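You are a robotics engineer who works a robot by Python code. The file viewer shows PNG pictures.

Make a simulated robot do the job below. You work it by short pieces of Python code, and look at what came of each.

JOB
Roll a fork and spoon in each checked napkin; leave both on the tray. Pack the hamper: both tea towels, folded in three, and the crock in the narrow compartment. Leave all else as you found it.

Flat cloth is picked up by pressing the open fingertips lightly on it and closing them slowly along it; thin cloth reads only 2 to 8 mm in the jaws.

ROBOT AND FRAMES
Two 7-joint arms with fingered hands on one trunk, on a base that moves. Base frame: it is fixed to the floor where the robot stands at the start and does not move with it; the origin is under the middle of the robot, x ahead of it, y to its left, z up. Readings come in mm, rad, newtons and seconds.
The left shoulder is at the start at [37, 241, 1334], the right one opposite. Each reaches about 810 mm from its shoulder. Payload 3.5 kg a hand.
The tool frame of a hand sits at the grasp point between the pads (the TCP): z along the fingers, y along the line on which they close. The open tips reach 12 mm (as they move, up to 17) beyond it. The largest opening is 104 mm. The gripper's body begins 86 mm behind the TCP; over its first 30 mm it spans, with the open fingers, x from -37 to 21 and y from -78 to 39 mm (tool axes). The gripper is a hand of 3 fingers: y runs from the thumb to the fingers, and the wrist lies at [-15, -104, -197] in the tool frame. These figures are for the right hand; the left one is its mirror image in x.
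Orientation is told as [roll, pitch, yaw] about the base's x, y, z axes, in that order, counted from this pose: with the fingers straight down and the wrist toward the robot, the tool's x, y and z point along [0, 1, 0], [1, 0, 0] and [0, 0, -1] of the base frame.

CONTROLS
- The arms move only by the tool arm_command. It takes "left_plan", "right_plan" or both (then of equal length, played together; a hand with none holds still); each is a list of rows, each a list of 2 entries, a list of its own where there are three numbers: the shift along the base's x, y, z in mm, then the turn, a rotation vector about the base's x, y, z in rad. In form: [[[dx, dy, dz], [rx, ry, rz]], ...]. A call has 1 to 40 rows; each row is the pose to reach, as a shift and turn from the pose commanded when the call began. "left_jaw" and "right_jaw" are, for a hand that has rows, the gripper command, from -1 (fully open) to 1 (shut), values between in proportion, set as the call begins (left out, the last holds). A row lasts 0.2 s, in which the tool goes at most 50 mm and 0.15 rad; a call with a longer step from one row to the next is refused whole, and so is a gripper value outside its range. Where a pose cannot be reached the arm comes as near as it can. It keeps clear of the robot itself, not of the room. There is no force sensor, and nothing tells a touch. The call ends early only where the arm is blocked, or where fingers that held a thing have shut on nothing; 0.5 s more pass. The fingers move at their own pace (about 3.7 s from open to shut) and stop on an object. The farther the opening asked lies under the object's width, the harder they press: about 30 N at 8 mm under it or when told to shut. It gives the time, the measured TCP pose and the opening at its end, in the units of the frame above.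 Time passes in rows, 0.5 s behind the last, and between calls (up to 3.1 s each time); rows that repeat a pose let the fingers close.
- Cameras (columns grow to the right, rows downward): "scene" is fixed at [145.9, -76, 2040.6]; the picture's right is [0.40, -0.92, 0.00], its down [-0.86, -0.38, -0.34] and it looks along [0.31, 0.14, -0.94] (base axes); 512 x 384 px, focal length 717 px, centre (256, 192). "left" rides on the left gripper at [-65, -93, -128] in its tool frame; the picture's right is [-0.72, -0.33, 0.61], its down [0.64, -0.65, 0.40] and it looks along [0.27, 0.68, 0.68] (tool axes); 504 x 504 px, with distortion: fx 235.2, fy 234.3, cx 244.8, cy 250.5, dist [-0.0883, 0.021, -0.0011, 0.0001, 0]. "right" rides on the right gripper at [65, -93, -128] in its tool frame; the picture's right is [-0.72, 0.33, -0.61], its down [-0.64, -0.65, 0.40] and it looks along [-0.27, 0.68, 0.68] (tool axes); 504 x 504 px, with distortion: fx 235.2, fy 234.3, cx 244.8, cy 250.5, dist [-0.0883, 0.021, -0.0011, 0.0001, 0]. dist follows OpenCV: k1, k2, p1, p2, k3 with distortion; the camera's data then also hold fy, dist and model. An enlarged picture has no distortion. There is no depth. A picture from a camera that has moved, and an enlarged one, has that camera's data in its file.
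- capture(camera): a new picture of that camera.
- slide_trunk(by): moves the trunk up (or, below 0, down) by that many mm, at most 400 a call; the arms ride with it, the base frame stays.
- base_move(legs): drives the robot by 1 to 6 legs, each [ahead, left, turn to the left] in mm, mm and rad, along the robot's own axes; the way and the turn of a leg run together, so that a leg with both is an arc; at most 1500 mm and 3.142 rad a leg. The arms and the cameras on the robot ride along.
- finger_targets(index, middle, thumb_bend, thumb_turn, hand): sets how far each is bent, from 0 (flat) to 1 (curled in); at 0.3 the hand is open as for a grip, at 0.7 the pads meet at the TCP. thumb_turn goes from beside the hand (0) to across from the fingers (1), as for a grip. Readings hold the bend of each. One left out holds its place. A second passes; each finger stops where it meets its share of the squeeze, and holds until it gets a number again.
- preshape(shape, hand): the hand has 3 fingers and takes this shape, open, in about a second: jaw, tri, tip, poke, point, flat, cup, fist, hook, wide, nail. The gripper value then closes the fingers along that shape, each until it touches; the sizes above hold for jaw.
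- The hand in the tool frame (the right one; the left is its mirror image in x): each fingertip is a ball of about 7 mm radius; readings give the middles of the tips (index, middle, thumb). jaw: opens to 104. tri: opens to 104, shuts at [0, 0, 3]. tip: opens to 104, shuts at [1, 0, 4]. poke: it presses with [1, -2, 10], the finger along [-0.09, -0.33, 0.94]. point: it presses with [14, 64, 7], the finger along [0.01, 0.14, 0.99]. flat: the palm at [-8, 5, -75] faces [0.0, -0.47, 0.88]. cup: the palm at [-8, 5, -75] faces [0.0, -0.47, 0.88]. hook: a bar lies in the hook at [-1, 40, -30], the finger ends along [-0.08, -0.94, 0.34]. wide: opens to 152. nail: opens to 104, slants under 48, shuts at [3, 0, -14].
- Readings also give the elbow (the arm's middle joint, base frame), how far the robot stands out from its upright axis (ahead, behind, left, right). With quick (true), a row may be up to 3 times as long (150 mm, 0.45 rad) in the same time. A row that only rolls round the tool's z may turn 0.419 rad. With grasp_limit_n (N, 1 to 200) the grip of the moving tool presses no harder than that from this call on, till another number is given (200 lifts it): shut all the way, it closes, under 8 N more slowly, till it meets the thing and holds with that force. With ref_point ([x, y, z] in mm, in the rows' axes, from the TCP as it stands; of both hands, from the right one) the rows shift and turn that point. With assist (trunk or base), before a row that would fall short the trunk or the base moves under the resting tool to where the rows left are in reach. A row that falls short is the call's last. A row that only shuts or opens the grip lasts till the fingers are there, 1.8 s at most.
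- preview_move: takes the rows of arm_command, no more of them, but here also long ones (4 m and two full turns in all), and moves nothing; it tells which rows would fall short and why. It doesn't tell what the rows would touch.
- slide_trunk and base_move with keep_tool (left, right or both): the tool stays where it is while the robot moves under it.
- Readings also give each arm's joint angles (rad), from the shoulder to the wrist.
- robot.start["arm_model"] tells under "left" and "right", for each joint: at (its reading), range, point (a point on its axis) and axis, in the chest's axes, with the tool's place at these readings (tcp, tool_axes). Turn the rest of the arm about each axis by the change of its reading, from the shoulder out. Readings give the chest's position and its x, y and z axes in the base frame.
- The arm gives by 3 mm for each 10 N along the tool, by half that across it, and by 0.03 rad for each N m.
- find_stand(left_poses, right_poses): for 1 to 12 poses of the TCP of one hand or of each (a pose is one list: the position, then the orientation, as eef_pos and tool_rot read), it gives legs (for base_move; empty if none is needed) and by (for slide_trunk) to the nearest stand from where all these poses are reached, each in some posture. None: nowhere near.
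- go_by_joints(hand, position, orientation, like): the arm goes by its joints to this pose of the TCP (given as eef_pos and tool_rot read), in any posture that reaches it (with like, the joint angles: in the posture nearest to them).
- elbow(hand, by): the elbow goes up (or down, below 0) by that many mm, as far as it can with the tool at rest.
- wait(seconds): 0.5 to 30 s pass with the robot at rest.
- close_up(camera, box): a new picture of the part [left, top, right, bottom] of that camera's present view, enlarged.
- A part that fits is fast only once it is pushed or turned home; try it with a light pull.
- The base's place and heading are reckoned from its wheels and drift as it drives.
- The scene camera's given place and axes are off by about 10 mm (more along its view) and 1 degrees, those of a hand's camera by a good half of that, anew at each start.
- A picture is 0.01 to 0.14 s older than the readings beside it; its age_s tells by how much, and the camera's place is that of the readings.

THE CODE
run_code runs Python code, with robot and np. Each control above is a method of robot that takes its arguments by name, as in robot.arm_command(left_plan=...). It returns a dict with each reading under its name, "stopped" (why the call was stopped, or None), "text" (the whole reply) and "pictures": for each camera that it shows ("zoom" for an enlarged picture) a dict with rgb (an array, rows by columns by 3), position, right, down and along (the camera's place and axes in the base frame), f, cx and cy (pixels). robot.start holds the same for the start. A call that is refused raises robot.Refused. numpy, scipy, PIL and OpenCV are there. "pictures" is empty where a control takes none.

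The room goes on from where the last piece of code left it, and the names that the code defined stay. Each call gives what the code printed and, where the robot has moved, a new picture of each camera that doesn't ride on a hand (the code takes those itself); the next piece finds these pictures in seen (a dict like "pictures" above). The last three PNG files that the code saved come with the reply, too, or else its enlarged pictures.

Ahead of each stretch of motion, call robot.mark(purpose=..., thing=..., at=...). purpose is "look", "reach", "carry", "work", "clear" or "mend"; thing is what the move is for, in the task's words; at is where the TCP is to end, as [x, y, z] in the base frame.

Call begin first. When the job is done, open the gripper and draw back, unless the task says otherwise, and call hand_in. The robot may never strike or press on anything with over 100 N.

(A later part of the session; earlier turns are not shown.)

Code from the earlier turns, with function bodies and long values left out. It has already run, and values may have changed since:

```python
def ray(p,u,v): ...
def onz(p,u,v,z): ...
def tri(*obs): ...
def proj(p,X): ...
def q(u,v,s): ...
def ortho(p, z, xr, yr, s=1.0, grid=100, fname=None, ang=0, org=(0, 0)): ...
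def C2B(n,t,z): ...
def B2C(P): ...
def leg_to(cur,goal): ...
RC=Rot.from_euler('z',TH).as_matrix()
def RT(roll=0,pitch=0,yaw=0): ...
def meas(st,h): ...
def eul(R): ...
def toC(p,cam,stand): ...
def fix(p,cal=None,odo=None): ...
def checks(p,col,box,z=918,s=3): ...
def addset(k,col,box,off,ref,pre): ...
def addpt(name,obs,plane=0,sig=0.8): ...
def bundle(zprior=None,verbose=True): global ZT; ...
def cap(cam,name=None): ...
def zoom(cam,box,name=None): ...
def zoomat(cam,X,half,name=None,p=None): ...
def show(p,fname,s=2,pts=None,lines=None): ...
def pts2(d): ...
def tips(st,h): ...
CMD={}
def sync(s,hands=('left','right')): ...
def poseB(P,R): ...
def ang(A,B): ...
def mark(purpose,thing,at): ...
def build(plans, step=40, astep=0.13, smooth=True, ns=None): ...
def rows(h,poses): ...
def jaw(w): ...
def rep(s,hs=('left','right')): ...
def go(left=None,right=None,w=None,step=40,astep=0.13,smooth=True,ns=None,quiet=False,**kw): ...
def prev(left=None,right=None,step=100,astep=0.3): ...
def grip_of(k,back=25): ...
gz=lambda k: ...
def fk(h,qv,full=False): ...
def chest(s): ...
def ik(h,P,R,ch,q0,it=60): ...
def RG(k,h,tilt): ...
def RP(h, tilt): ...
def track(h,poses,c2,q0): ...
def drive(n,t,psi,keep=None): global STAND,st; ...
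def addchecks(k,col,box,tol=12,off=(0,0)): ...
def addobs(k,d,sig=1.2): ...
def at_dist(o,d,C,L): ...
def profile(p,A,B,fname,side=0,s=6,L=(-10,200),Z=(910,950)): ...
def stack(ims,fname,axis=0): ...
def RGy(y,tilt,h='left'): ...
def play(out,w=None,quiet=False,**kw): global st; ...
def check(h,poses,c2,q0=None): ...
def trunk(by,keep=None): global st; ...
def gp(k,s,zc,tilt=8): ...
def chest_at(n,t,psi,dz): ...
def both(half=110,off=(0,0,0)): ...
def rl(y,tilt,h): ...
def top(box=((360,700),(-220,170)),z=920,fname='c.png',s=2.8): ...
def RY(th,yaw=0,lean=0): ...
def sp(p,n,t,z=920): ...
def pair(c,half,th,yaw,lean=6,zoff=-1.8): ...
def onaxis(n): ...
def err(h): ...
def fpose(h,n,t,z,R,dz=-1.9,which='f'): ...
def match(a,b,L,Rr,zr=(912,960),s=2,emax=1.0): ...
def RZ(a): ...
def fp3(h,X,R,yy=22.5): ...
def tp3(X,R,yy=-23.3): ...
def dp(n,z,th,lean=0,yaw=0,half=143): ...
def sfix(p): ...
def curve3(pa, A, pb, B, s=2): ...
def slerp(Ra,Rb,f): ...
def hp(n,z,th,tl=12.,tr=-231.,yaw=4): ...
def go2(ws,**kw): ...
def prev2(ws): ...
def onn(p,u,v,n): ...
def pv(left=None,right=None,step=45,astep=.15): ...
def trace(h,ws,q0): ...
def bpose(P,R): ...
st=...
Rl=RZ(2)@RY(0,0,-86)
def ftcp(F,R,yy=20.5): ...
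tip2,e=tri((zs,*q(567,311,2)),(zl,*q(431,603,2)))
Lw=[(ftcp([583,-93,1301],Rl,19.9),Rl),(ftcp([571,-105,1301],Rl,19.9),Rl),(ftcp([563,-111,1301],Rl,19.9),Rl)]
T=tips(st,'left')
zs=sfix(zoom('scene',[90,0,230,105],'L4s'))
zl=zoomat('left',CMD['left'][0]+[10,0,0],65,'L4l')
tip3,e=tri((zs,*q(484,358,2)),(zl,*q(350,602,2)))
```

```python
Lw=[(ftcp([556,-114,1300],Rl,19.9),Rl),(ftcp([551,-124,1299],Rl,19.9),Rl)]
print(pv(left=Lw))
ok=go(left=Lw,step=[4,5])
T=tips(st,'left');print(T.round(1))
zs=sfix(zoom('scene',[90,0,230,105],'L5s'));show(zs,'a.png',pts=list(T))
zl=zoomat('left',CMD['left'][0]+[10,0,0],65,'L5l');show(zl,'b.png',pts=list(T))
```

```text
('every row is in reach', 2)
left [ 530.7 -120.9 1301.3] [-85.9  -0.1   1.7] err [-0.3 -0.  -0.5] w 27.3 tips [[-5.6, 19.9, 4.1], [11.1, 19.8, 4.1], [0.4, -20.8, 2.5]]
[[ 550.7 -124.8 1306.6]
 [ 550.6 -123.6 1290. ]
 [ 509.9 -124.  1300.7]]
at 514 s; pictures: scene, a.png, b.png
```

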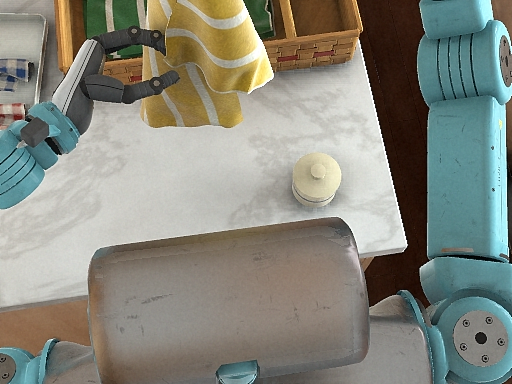

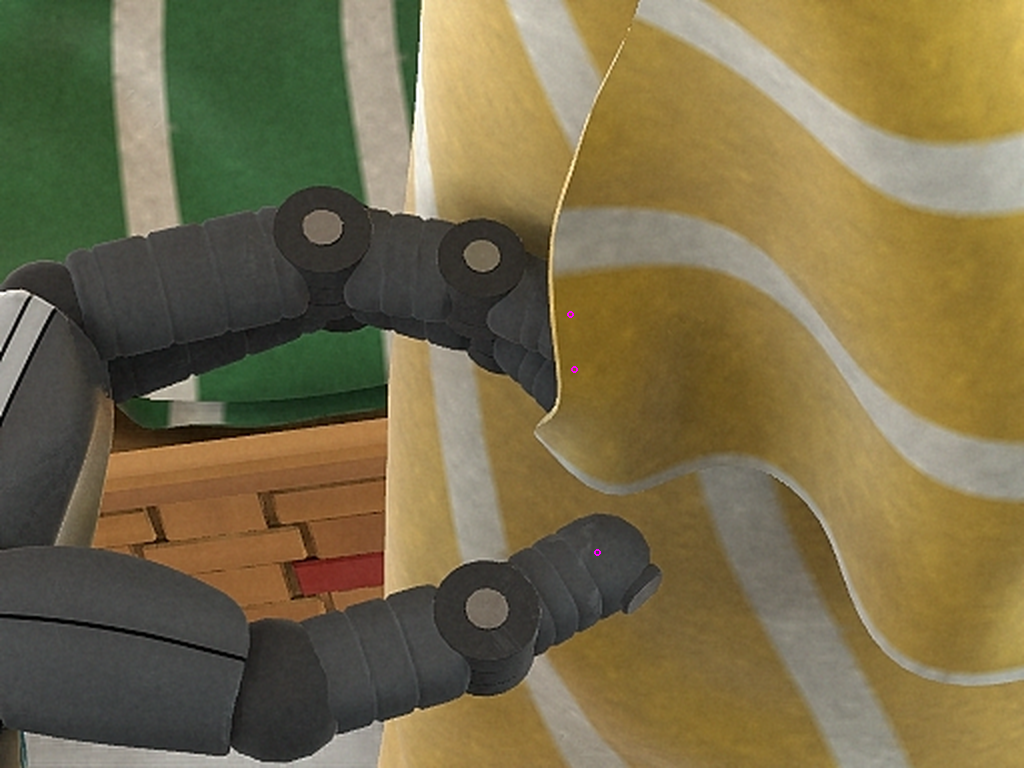

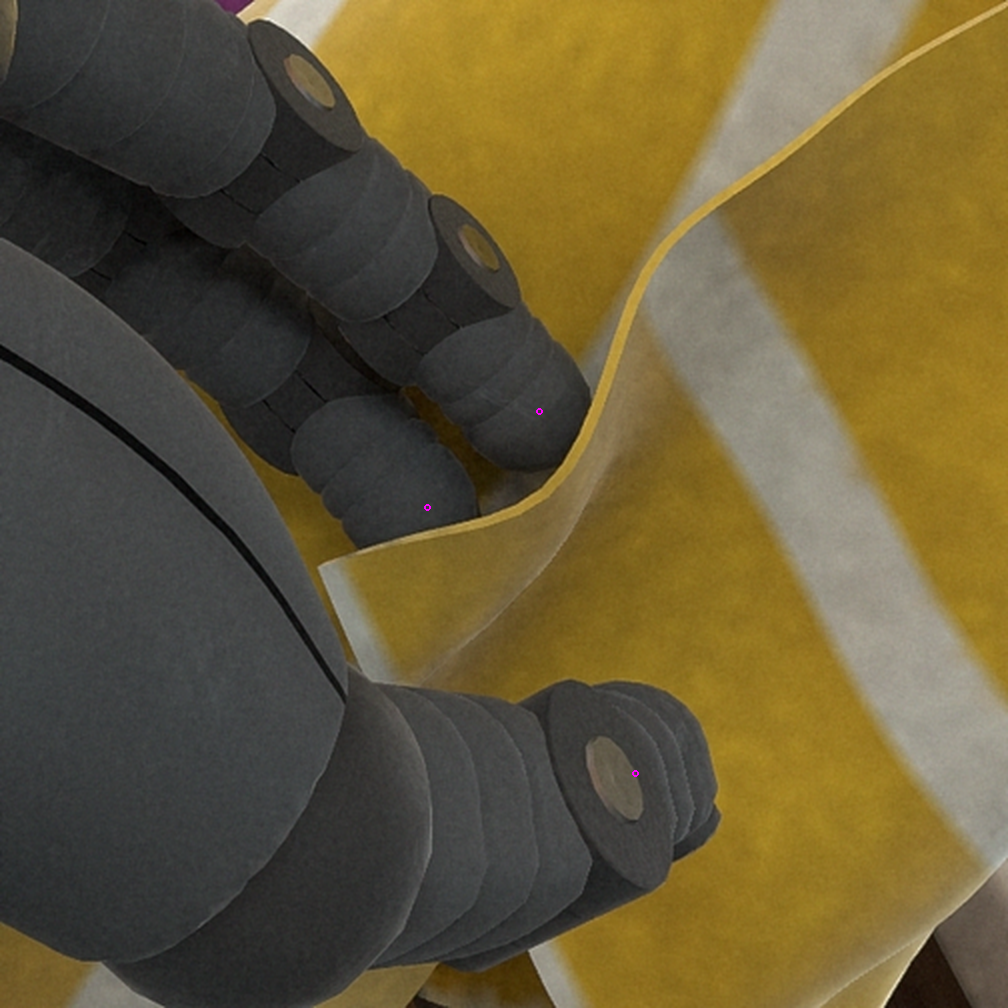

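```python
Rl2=RZ(7)@RY(0,0,-86)
Lw=[(ftcp([554,-139,1298],Rl2,19.9),Rl2)]
ok=go(left=Lw,step=[8])
T=tips(st,'left');print(T.round(1))
zs=sfix(zoom('scene',[100,0,240,105],'L6s'));show(zs,'a.png',pts=list(T))
zl=zoomat('left',CMD['left'][0]+[10,0,0],65,'L6l');show(zl,'b.png',pts=list(T))
```

```text
left [ 533.9 -137.2 1300.6] [-85.9   0.    7. ] err [ 0.1  0.4 -0.2] w 27.3 tips [[-5.6, 19.9, 4.1], [11.1, 19.8, 4.1], [0.4, -20.8, 2.5]]
[[ 554.2 -139.3 1305.9]
 [ 554.  -138.1 1289.2]
 [ 513.6 -142.2 1300. ]]
at 517 s; pictures: scene, a.png, b.png
```

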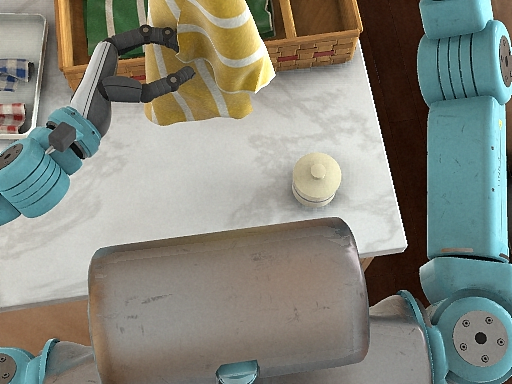

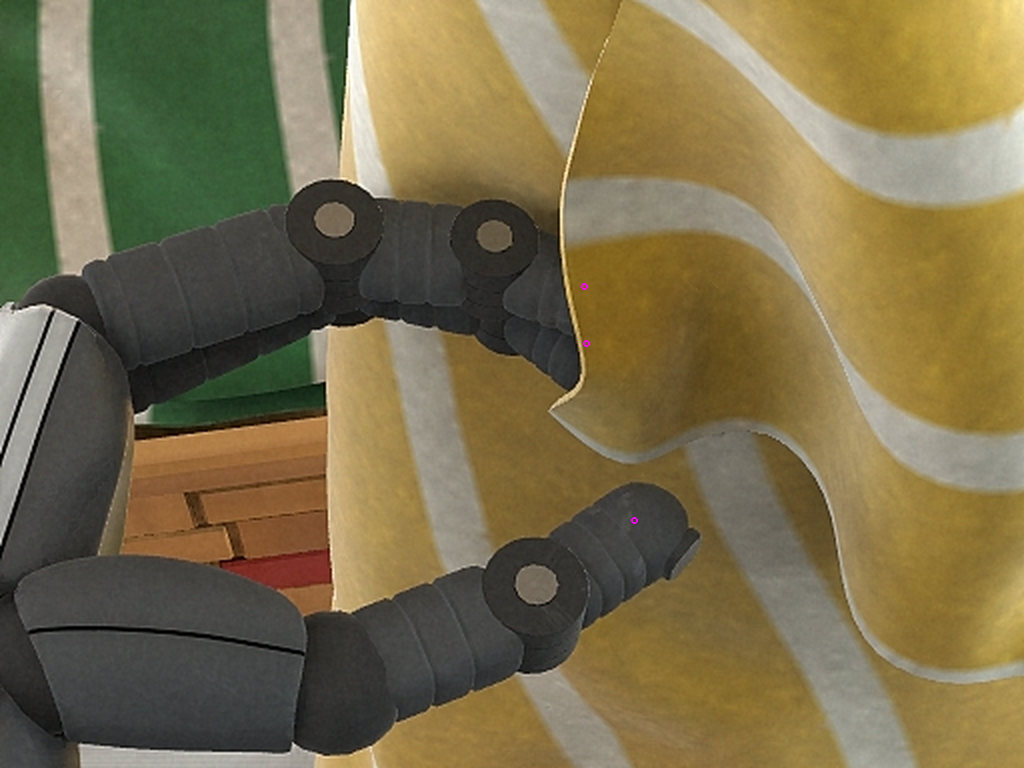

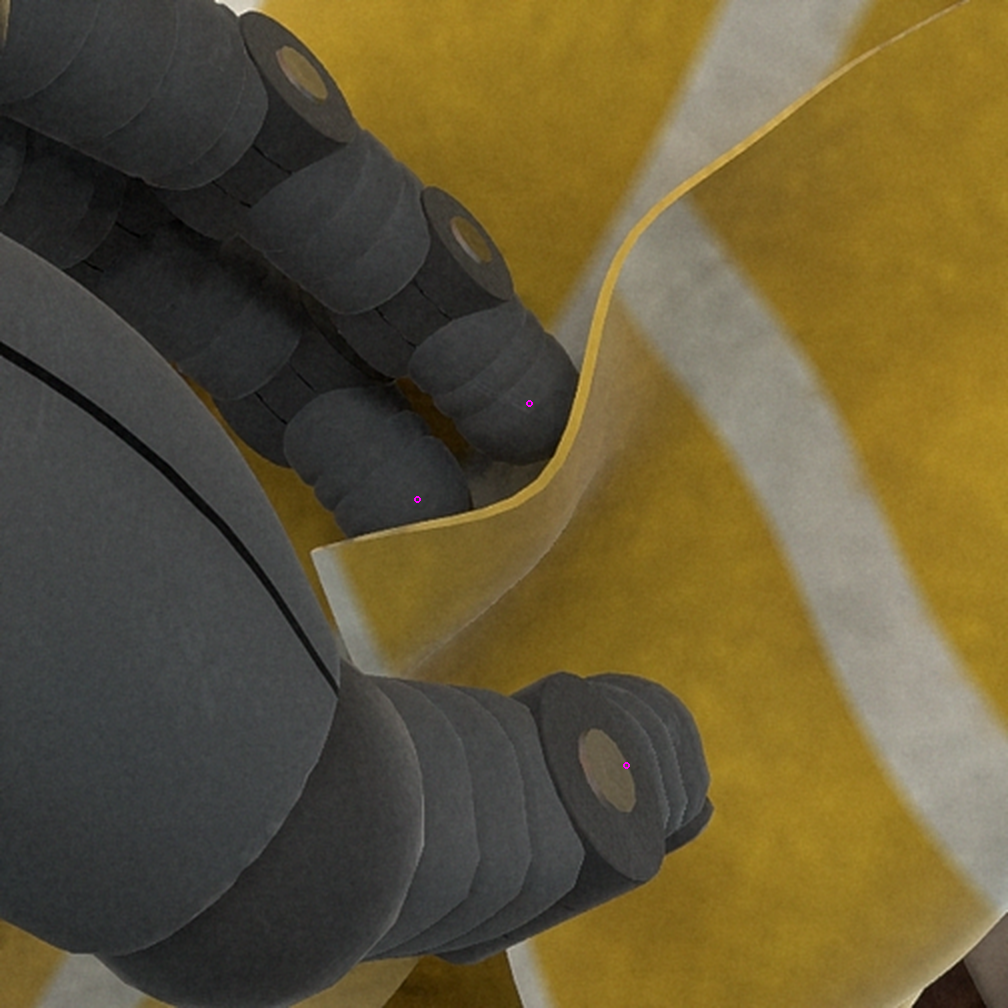

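```python
Rl3=RZ(0)@RY(0,0,-86)
Lw=[(ftcp([570,-141,1298],Rl3,19.9),Rl3)]
ok=go(left=Lw,step=[30])
T=tips(st,'left');print(T.round(1))
zs=sfix(zoom('scene',[100,0,240,105],'L7s'));show(zs,'a.png',pts=list(T))
zl=zoomat('left',CMD['left'][0]+[10,0,0],65,'L7l');show(zl,'b.png',pts=list(T))
```

```text
left [ 550.6 -137.2 1300.4] [-85.8  -0.   -0.2] err [ 0.5 -0.  -0.4] w 27.3 tips [[-5.6, 19.9, 4.1], [11.1, 19.8, 4.1], [0.4, -20.8, 2.5]]
[[ 570.5 -141.8 1305.7]
 [ 570.4 -140.6 1289. ]
 [ 529.8 -139.6 1299.8]]
at 519 s; pictures: scene, a.png, b.png
```

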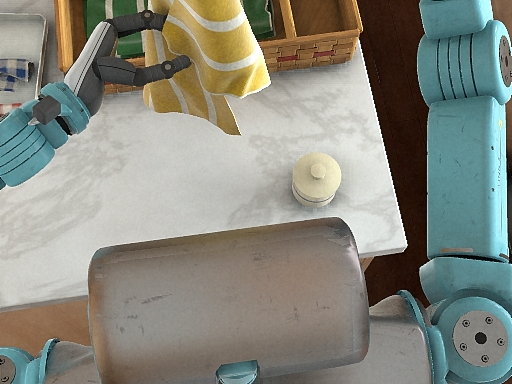

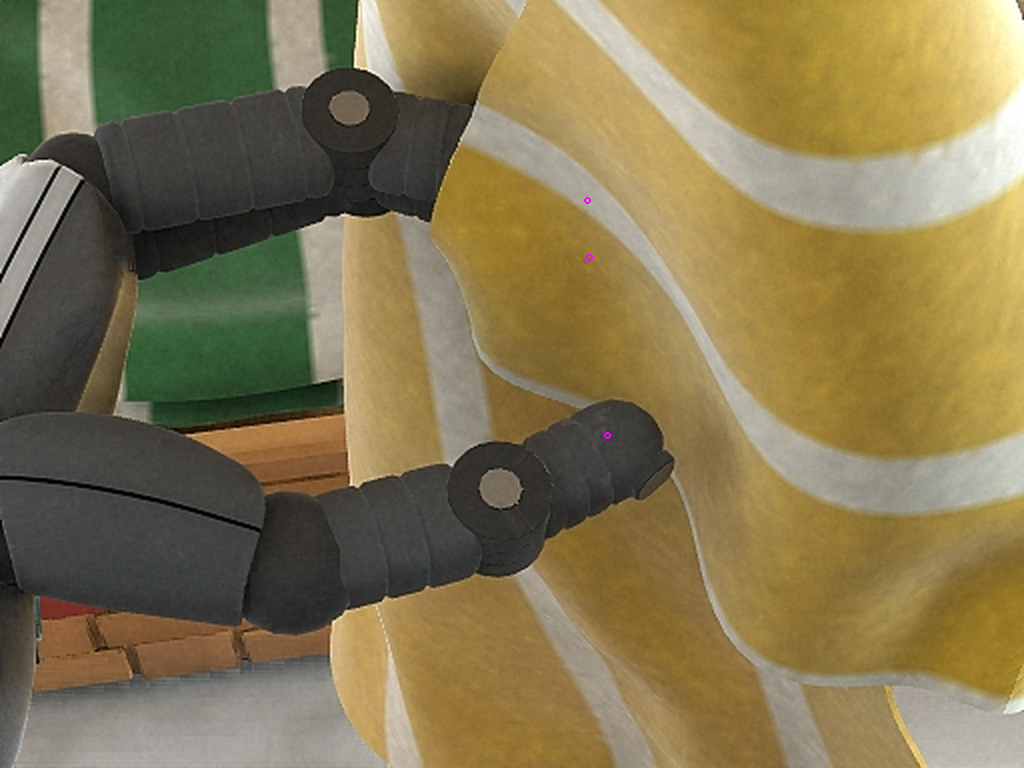

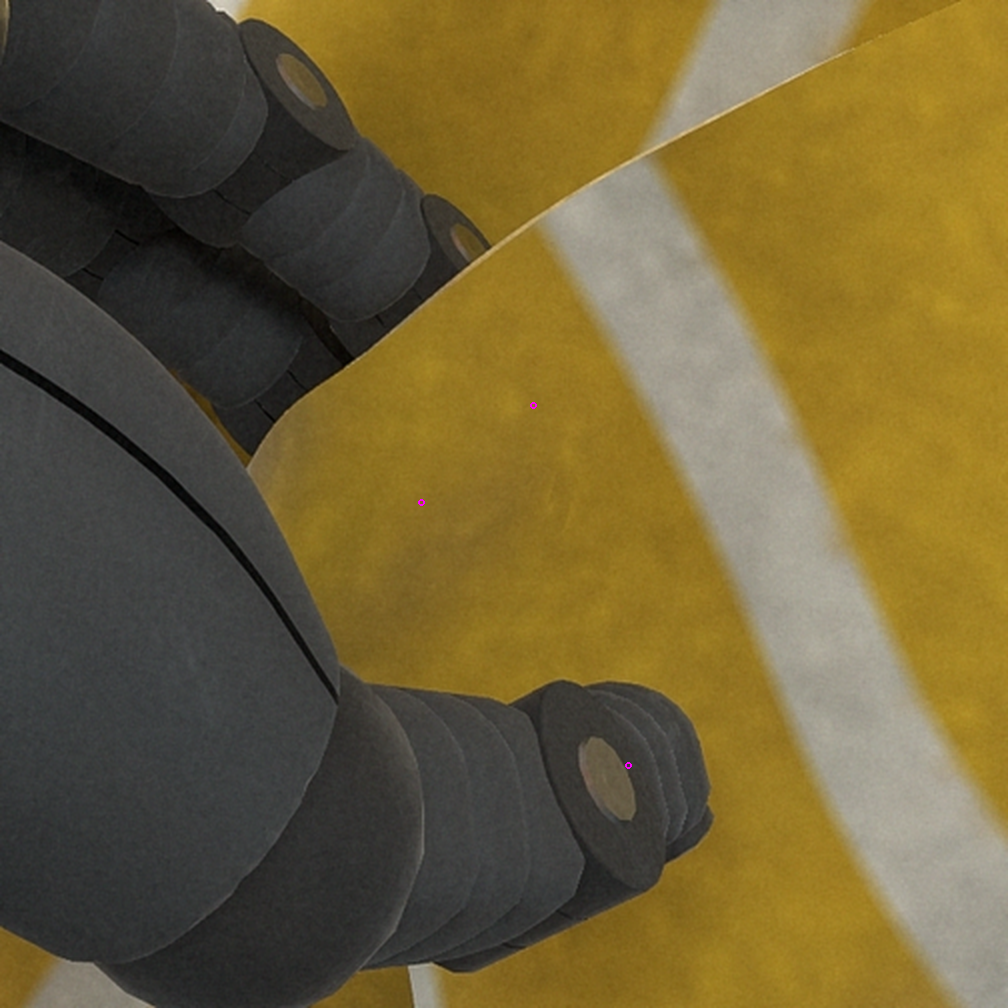

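```python
P2=CMD['left'][0]+[5,3,-4]
ok=go(left=[(P2,Rl3)],w=0,ns=[6],grasp_limit_n=14)
T=tips(st,'left')
zs=sfix(zoom('scene',[100,0,240,105],'L8s'));show(zs,'a.png',pts=list(T))
zl=zoomat('left',CMD['left'][0]+[0,0,0],75,'L8l');show(zl,'b.png',pts=list(T))
print(np.linalg.norm(meas(st,'left')[0]-meas(st,'right')[0]))
```

```text
left [ 555.  -133.6 1296.8] [-85.7   0.   -0.1] err [-0.1  0.6  0. ] w 0.0 tips [[-7.2, 2.4, 4.5], [11.5, 0.1, 4.3], [0.2, -10.5, 3.9]]
258.8298669010205
at 523 s; pictures: scene, a.png, b.png
```

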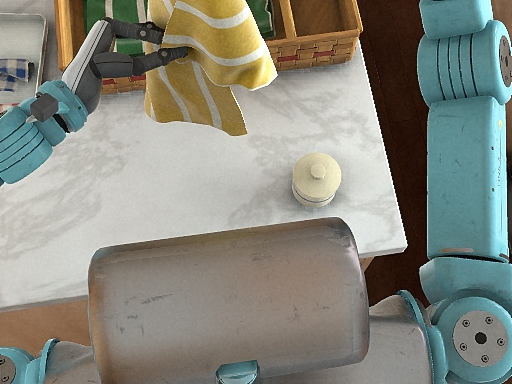

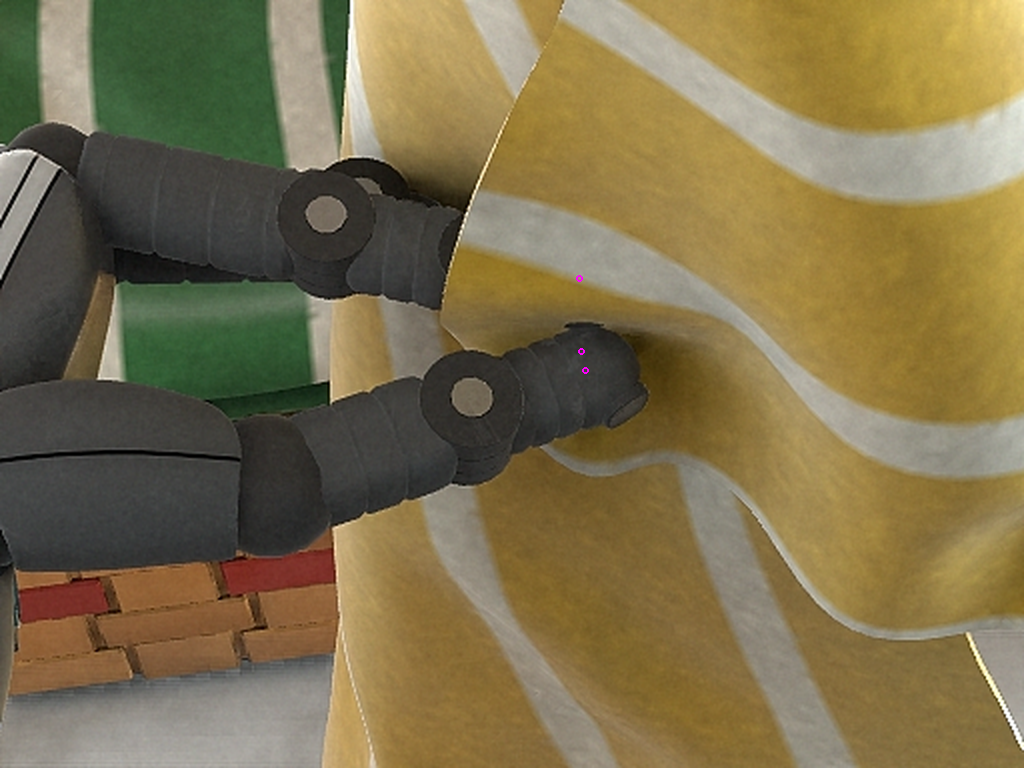

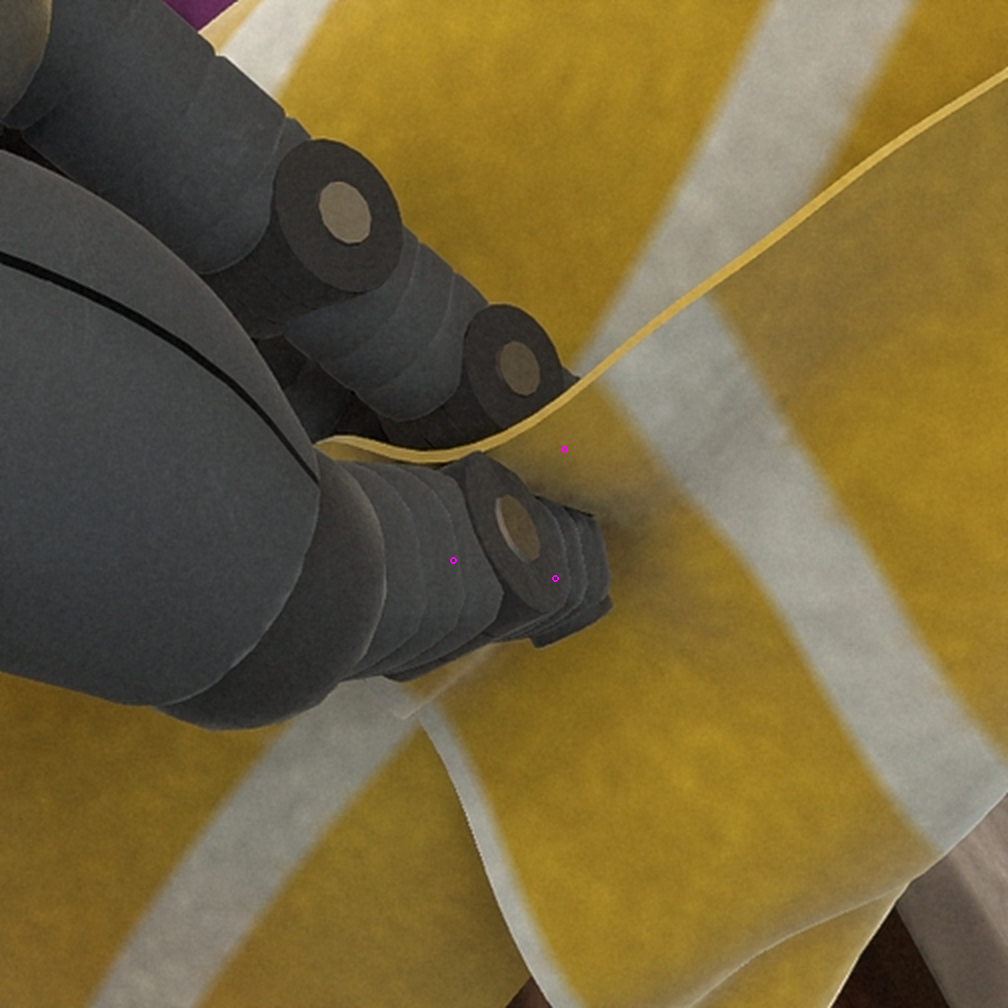

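```python
def hy(n,z,th,tl=-8.,tr=-267.,ln=-14):
    return (np.array([n,tl,z]),RZ(-3)@RY(th)),(np.array([n,tr,z]),RY(th,0,ln))
L0,RL0=CMD['left'];R0p,RR0=CMD['right'];(L1,RL1),(R1,RR1)=hy(600,1520,-62)
d0=L0-R0p;d1=L1-R1;Lw=[];Rw=[]
for f in (.2,.4,.6,.8,1):
    u0,u1=d0/np.linalg.norm(d0),d1/np.linalg.norm(d1);om=np.arccos(u0@u1);u=(np.sin((1-f)*om)*u0+np.sin(f*om)*u1)/np.sin(om)
    Rp=R0p+(R1-R0p)*f+[12*np.sin(np.pi*f),0,0];Rw.append((Rp,slerp(RR0,RR1,f)));Lw.append((Rp+u*(258-6*np.sin(np.pi*f)),slerp(RL0,RL1,f)))
t_=pv(left=Lw,right=Rw);print(t_)
if 'every row' in t_[0]:
    mark('work','yellow tea towel: spread it',Lw[-1][0])
    ok=go(left=Lw,right=Rw,step=28,astep=.12)
    for i in range(2): s=cap('scene')
    a=cap('left','L9l');b=cap('right','L9r');show(a,'a.png');show(b,'b.png')
```

```text
('every row is in reach', 15)
left [ 600.2   -8.5 1520.3] [ -0.4 -62.1  -2.6] err [0.2 0.5 0.3] w 0.0 tips [[-10.4, -2.2, 1.6], [10.8, -0.4, 4.4], [1.7, -7.9, 3.5]]
right [ 600.3 -266.8 1519.6] [-13.6 -62.   -0.6] err [ 0.3  0.2 -0.4] w 0.0 tips [[2.3, 3.8, 4.2], [-9.6, -0.7, 3.7], [0.4, -7.7, 4.9]]
at 529 s; pictures: scene, a.png, b.png
```

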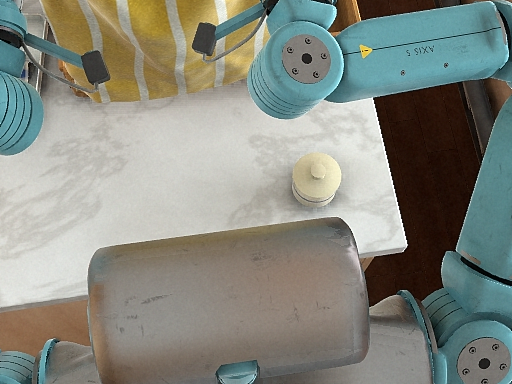

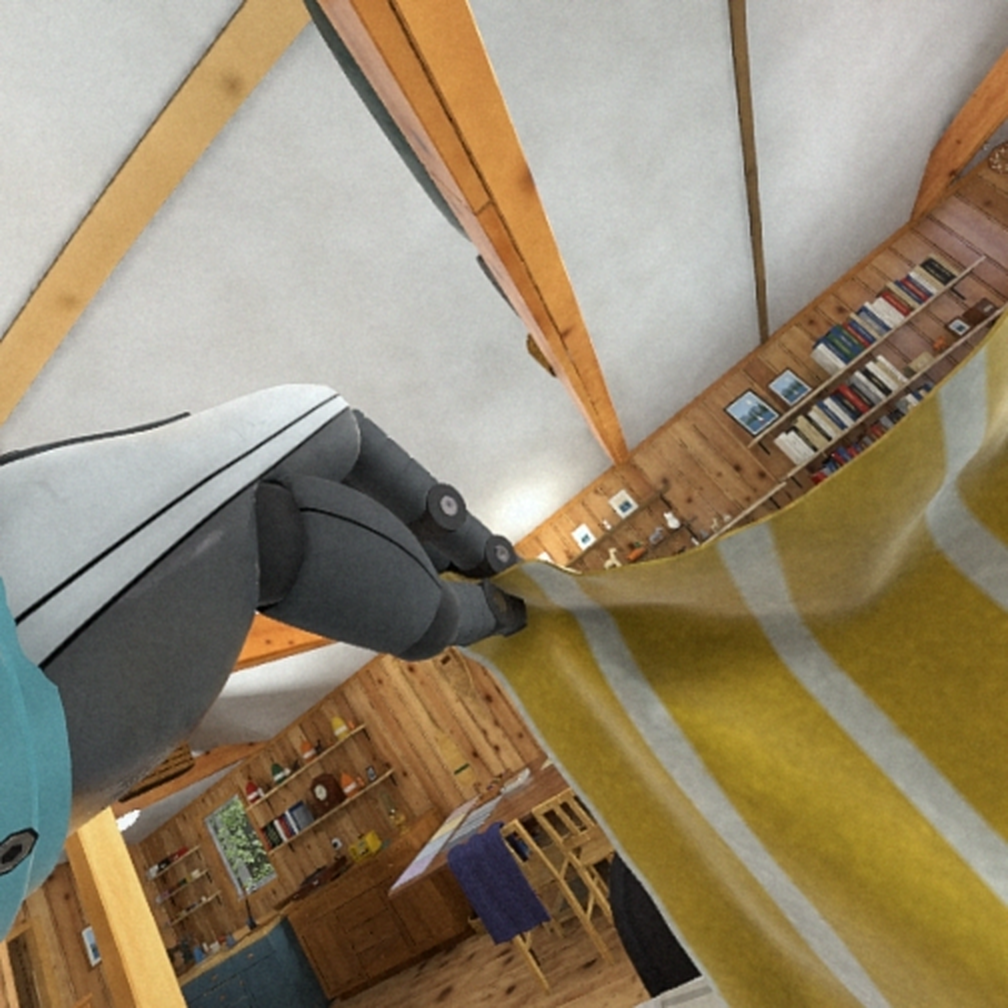

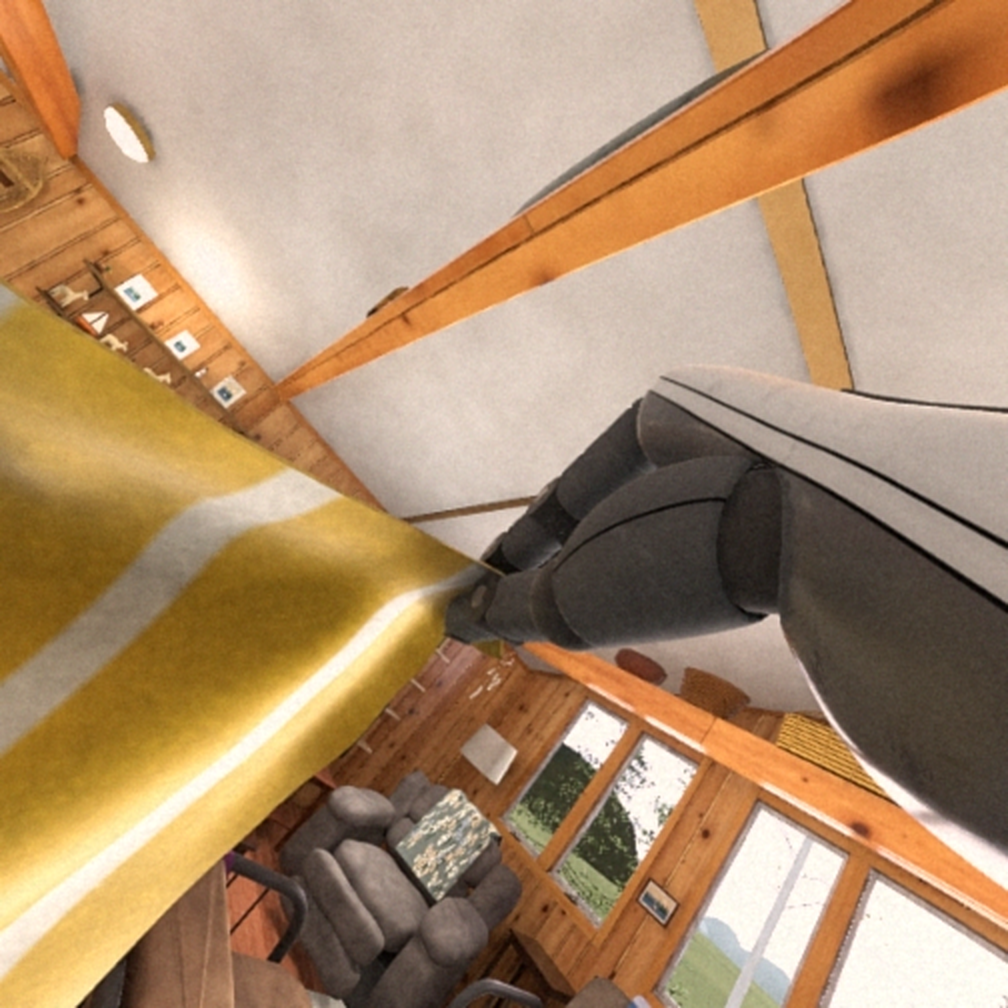

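```python
for i in range(2): s=cap('scene')
a=cap('left','L10l');b=cap('right','L10r')
print(tri((a,*q(968,362,2)),(b,*q(2,290,2))))
for p_,uvs in ((a,[(530,563),(742,533),(968,362)]),(b,[(485,570),(312,483)])):
    for uv in uvs:
        o,d=ray(p_,*q(*uv,2));print(uv,[(o+d*(nn-o[0])/d[0]).round(0).tolist() for nn in (565,575,585)])
zs=sfix(zoom('scene',[10,0,330,240],'L10s'));show(zs,'a.png')
```

```text
(array([ 561.385, -143.249, 1487.028]), [0.6, 0.6])
(530, 563) [[565.0, -34.0, 1515.0], [575.0, -31.0, 1516.0], [585.0, -29.0, 1518.0]]
(742, 533) [[565.0, -82.0, 1487.0], [575.0, -83.0, 1486.0], [585.0, -84.0, 1486.0]]
(968, 362) [[565.0, -145.0, 1486.0], [575.0, -152.0, 1485.0], [585.0, -158.0, 1484.0]]
(485, 570) [[565.0, -239.0, 1518.0], [575.0, -245.0, 1520.0], [585.0, -251.0, 1523.0]]
(312, 483) [[565.0, -195.0, 1502.0], [575.0, -197.0, 1503.0], [585.0, -198.0, 1504.0]]
at 531 s; pictures: a.png
```

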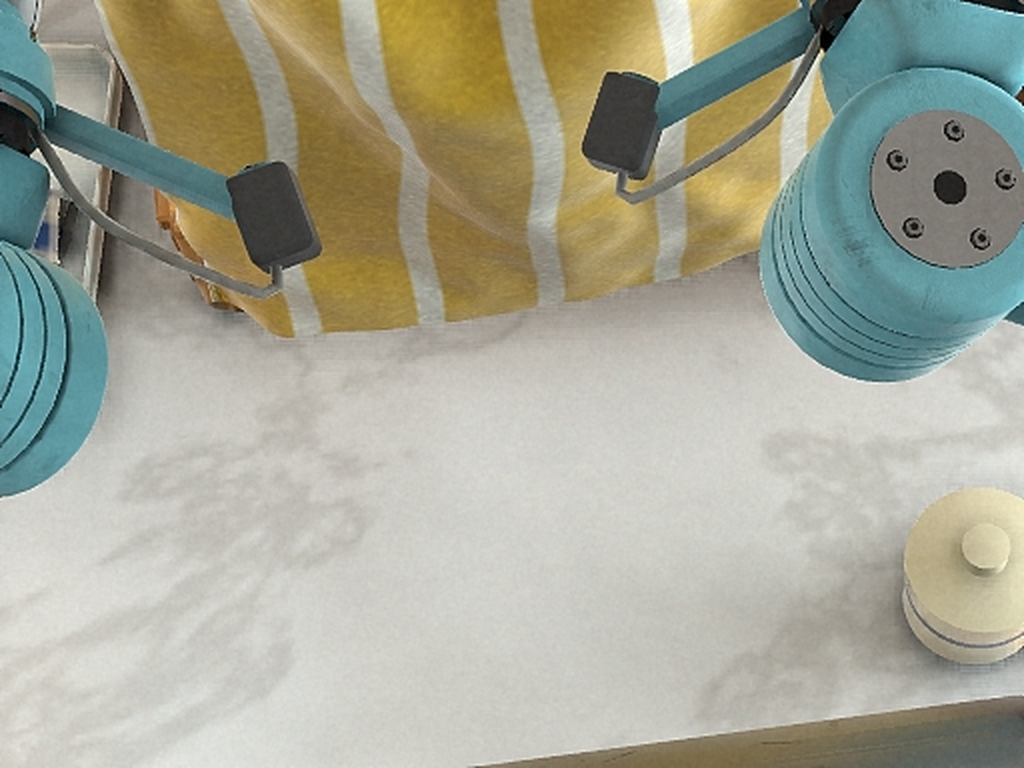

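```python
def hy(n,z,th,tl=0.,tr=-275.,ln=-14):
    return (np.array([n,tl,z]),RZ(-3)@RY(th)),(np.array([n,tr,z]),RY(th,0,ln))
ws=[hy(612,1520,-62,-3,-272),hy(715,1515,-62),hy(728,1510,-62)]
mark('carry','yellow tea towel into the hamper',ws[-1][0][0])
ok=go2(ws,step=[8,18,7])
for i in range(3): s=cap('scene')
a=cap('left','L11l');b=cap('right','L11r');show(a,'a.png');show(b,'b.png')
```

```text
left [ 728.2    0.5 1509.7] [  0.3 -62.   -3.3] err [ 0.2  0.5 -0.3] w 0.0 tips [[-10.4, -2.2, 1.6], [10.8, -0.4, 4.4], [1.7, -7.9, 3.5]]
right [ 727.6 -274.5 1509.8] [-13.7 -62.   -0.5] err [-0.4  0.5 -0.2] w 0.0 tips [[2.3, 3.8, 4.2], [-9.6, -0.7, 3.7], [0.4, -7.7, 4.9]]
at 534 s; pictures: scene, a.png, b.png
```

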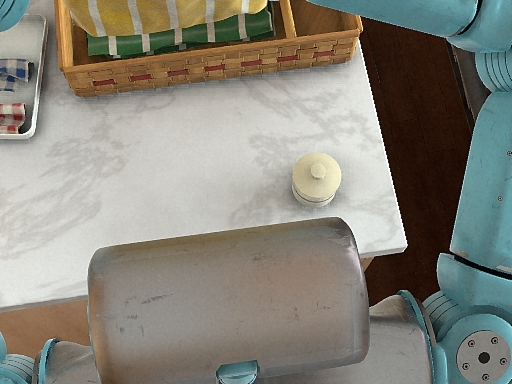

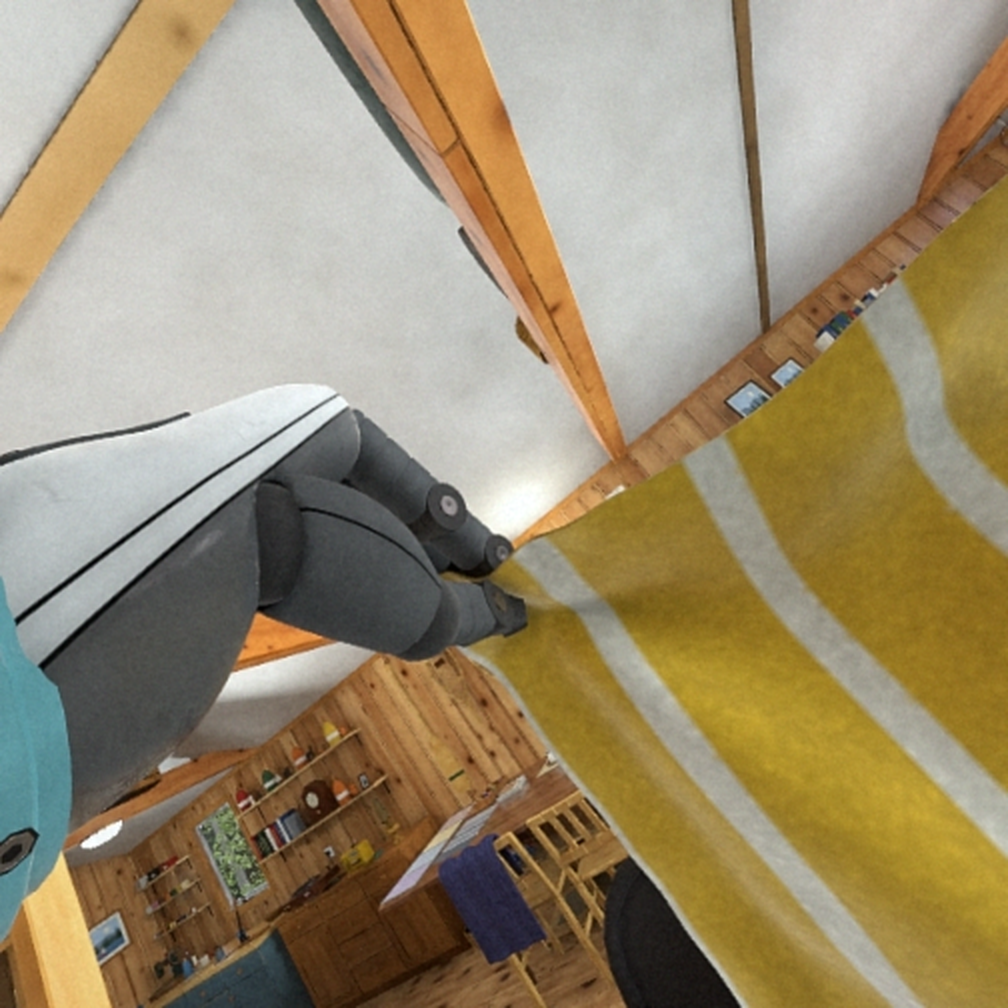

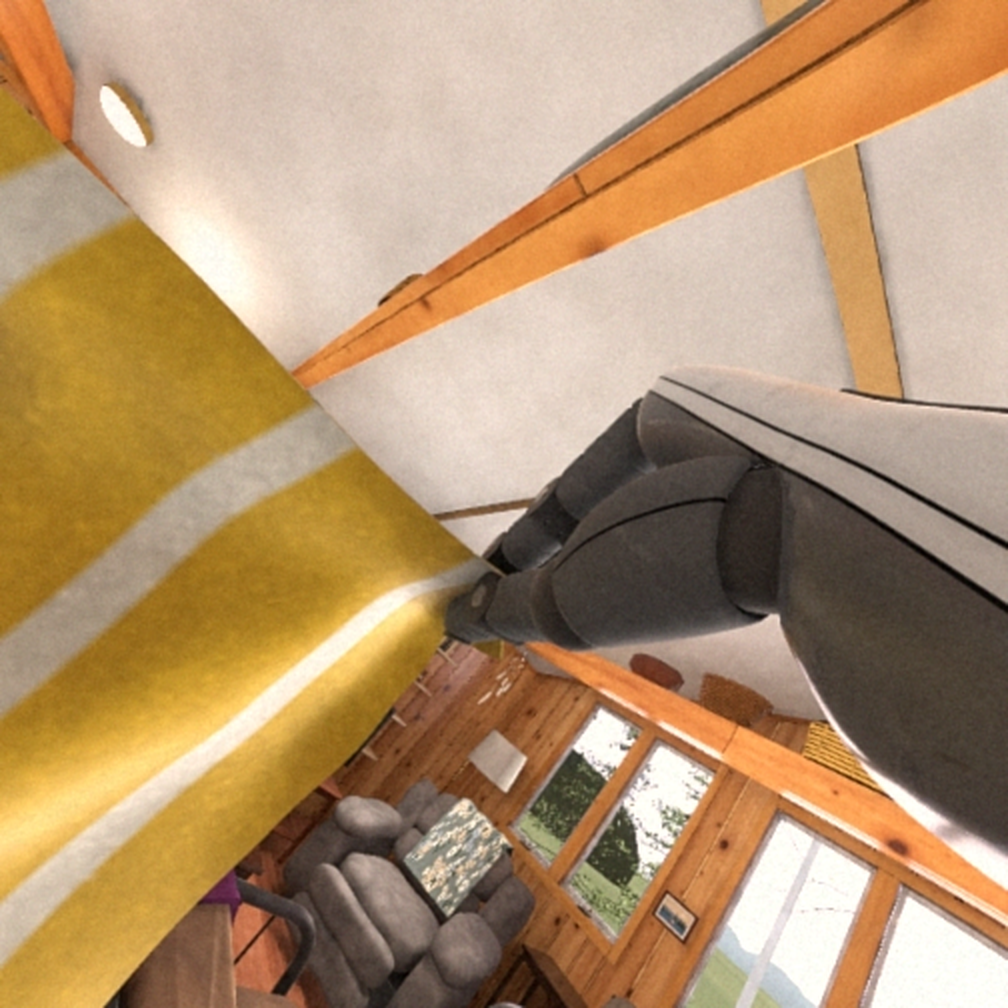

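```python
for i in range(3): s=cap('scene')
zs=sfix(zoom('scene',[50,0,310,195],'L11s'));show(zs,'a.png')
```

```text
at 535 s; pictures: a.png
```

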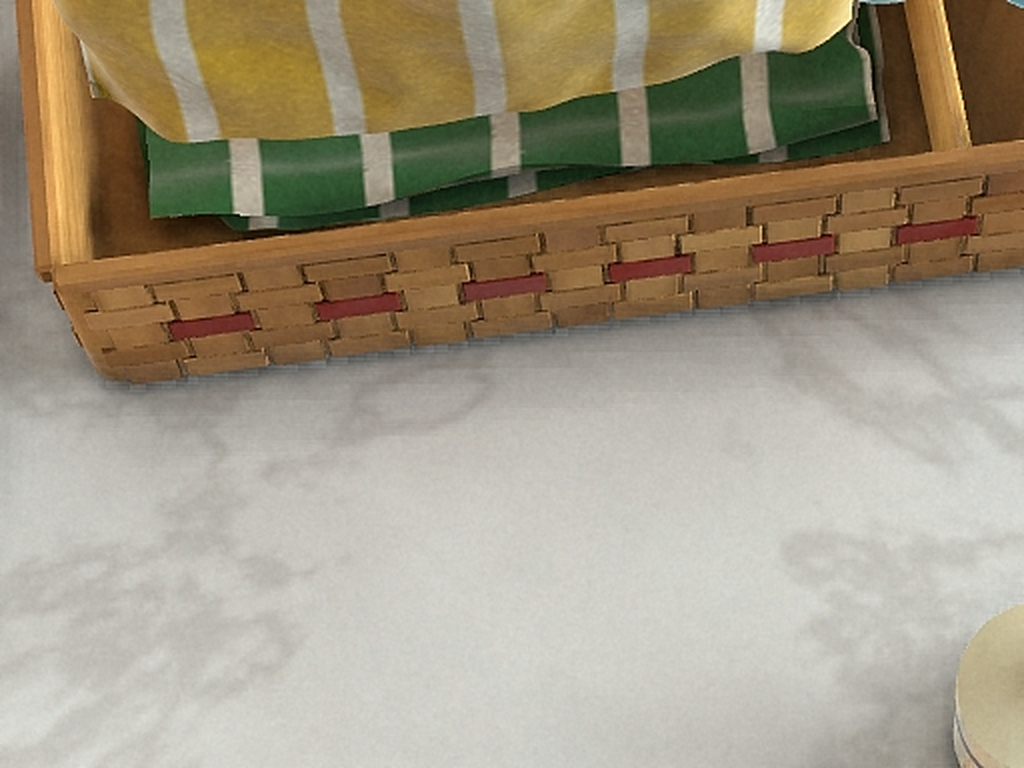

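```python
mark('work','yellow tea towel: fold in three in the hamper',[908,0,1256])
trunk(-75)
ws=[hy(718,1430,-58),hy(738,1414,-57),hy(762,1400,-55),hy(790,1375,-53),hy(908,1257,-45)]
full=ws+[hy(902,1243,-44),hy(746,1093,-33),hy(826,1011,-27),hy(874,980,-24),hy(906,984,-28)]
r=prev2(full)
if 'every row' in r['text']:
    ok=go2(ws,step=[6,9,10,13,15])
    zs=sfix(zoom('scene',[50,0,310,195],'L12s'));show(zs,'a.png')
    ortho(zs,940,(700,920),(-340,90),2.3,grid=50,fname='c.png')
```

```text
[ 162.71  -154.671 1215.6  ] 6.840163881012061 None
left [ 726.7    1.  1436.5] [  0.2 -61.7  -3.3] err [0. 0. 0.] w 0.0 tips [[-10.4, -2.2, 1.6], [10.8, -0.4, 4.4], [1.7, -7.9, 3.5]]
right [ 726.8 -274.6 1437. ] [-13.7 -62.   -0.2] err [0. 0. 0.] w 0.0 tips [[2.3, 3.8, 4.2], [-9.6, -0.7, 3.7], [0.4, -7.7, 4.9]]
14 rows: every row is in reach
left fingertips at the last pose, as now bent (base frame): [[766.0, 485.0, 980.0], [757.0, 504.0, 979.0], [756.0, 492.0, 976.0]]
right fingertips at the last pose, as now bent (base frame): [[915.0, 267.0, 981.0], [916.0, 254.0, 981.0], [908.0, 261.0, 975.0]]
left [ 909.3   -0.5 1255.2] [  0.2 -45.5  -3. ] err [ 1.3 -0.5 -1.8] w 0.0 tips [[-10.1, -1.9, 4.1], [10.8, -0.4, 4.4], [1.7, -7.9, 3.5]]
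right [ 909.3 -274.8 1255.6] [-14.1 -45.3   0. ] err [ 1.3  0.2 -1.4] w 0.0 tips [[2.3, 3.8, 4.2], [-9.6, -0.7, 3.7], [0.4, -7.7, 4.9]]
at 542 s; pictures: scene, a.png, c.png
```

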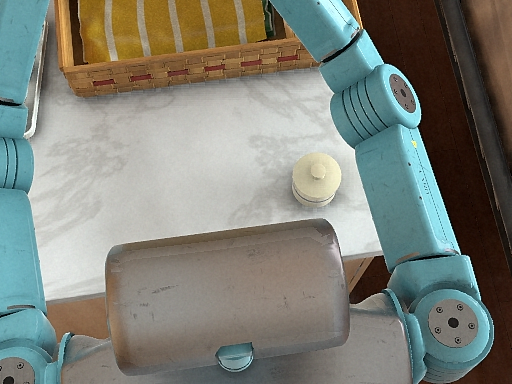

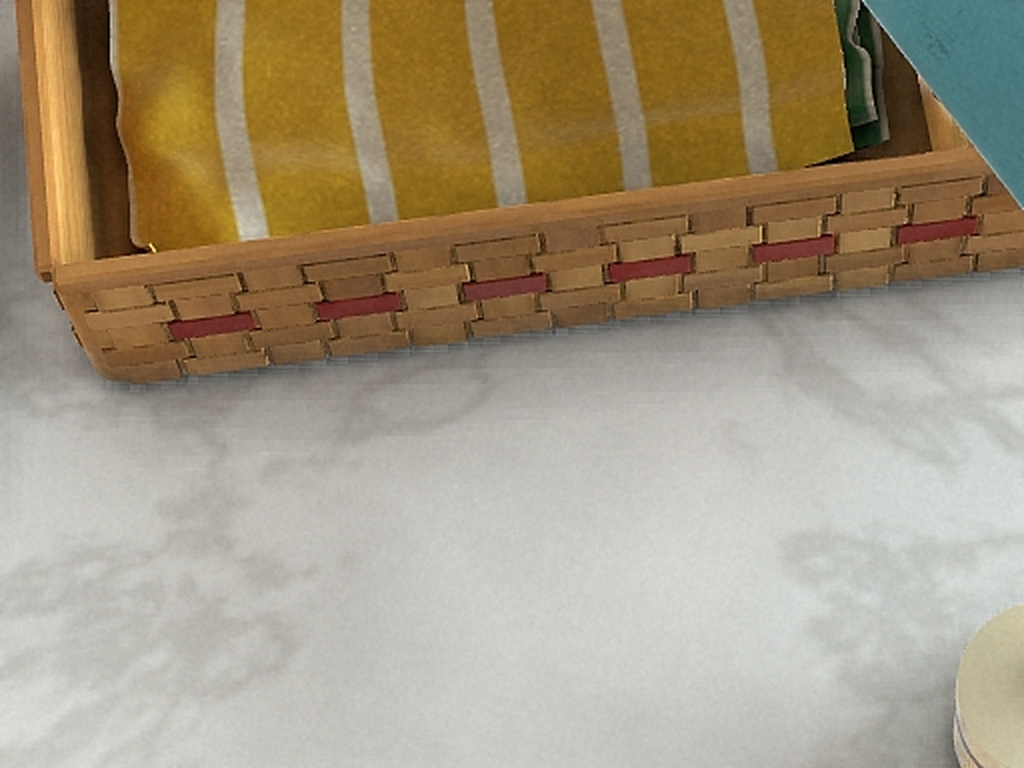

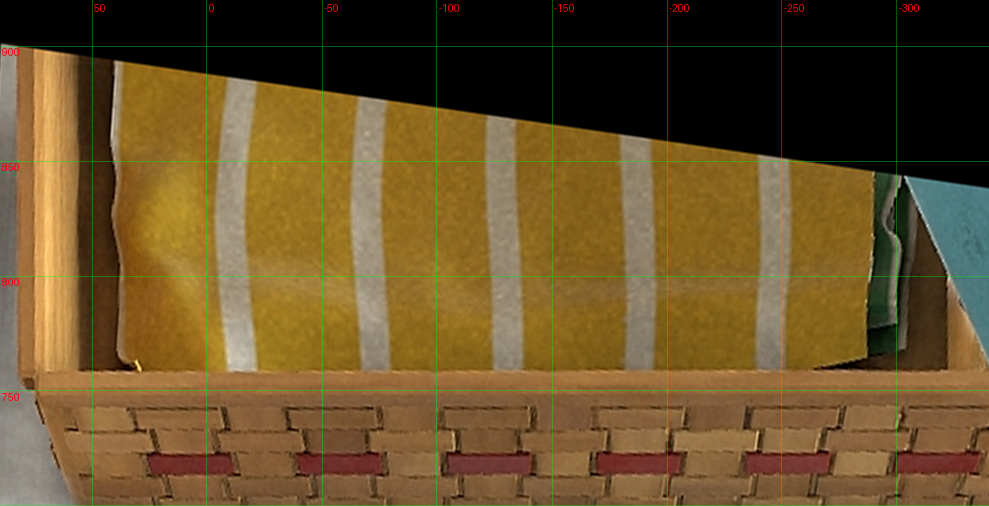

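```python
ws=[hy(904,1246,-44),hy(886,1232,-43),hy(750,1105,-34,ln=-11),hy(736,1091,-33,ln=-11)]
r=prev2(ws)
if 'every row' in r['text']:
    mark('work','yellow tea towel: fold in three in the hamper',ws[-1][0][0])
    ok=go2(ws,step=[7,10,16,8])
    zs=sfix(zoom('scene',[50,0,310,195],'L13s'));show(zs,'a.png')
    a=cap('left','L13l');b=cap('right','L13r');show(a,'b.png');show(b,'c.png')
    print(RC.T@np.array(st['right_elbow']),RC.T@np.array(st['left_elbow']))
```

```text
5 rows: every row is in reach
left fingertips at the last pose, as now bent (base frame): [[624.0, 392.0, 1086.0], [615.0, 412.0, 1086.0], [614.0, 399.0, 1082.0]]
right fingertips at the last pose, as now bent (base frame): [[772.0, 175.0, 1088.0], [774.0, 162.0, 1087.0], [766.0, 169.0, 1081.0]]
left [ 737.6   -0.4 1089.4] [ -0.  -33.4  -2.8] err [ 1.6 -0.4 -1.6] w 0.0 tips [[-10.7, -0.3, 2.6], [11.0, 1.1, 4.4], [0.7, -6.7, 3.7]]
right [ 737.1 -274.8 1089.3] [-11.  -33.1   0. ] err [ 1.1  0.2 -1.7] w 0.0 tips [[2.3, 3.8, 4.2], [-9.6, -0.7, 3.7], [0.4, -7.7, 4.9]]
[ 429.098 -461.091 1050.   ] [ 401.568  212.587 1046.   ]
at 547 s; pictures: scene, a.png, b.png, c.png
```

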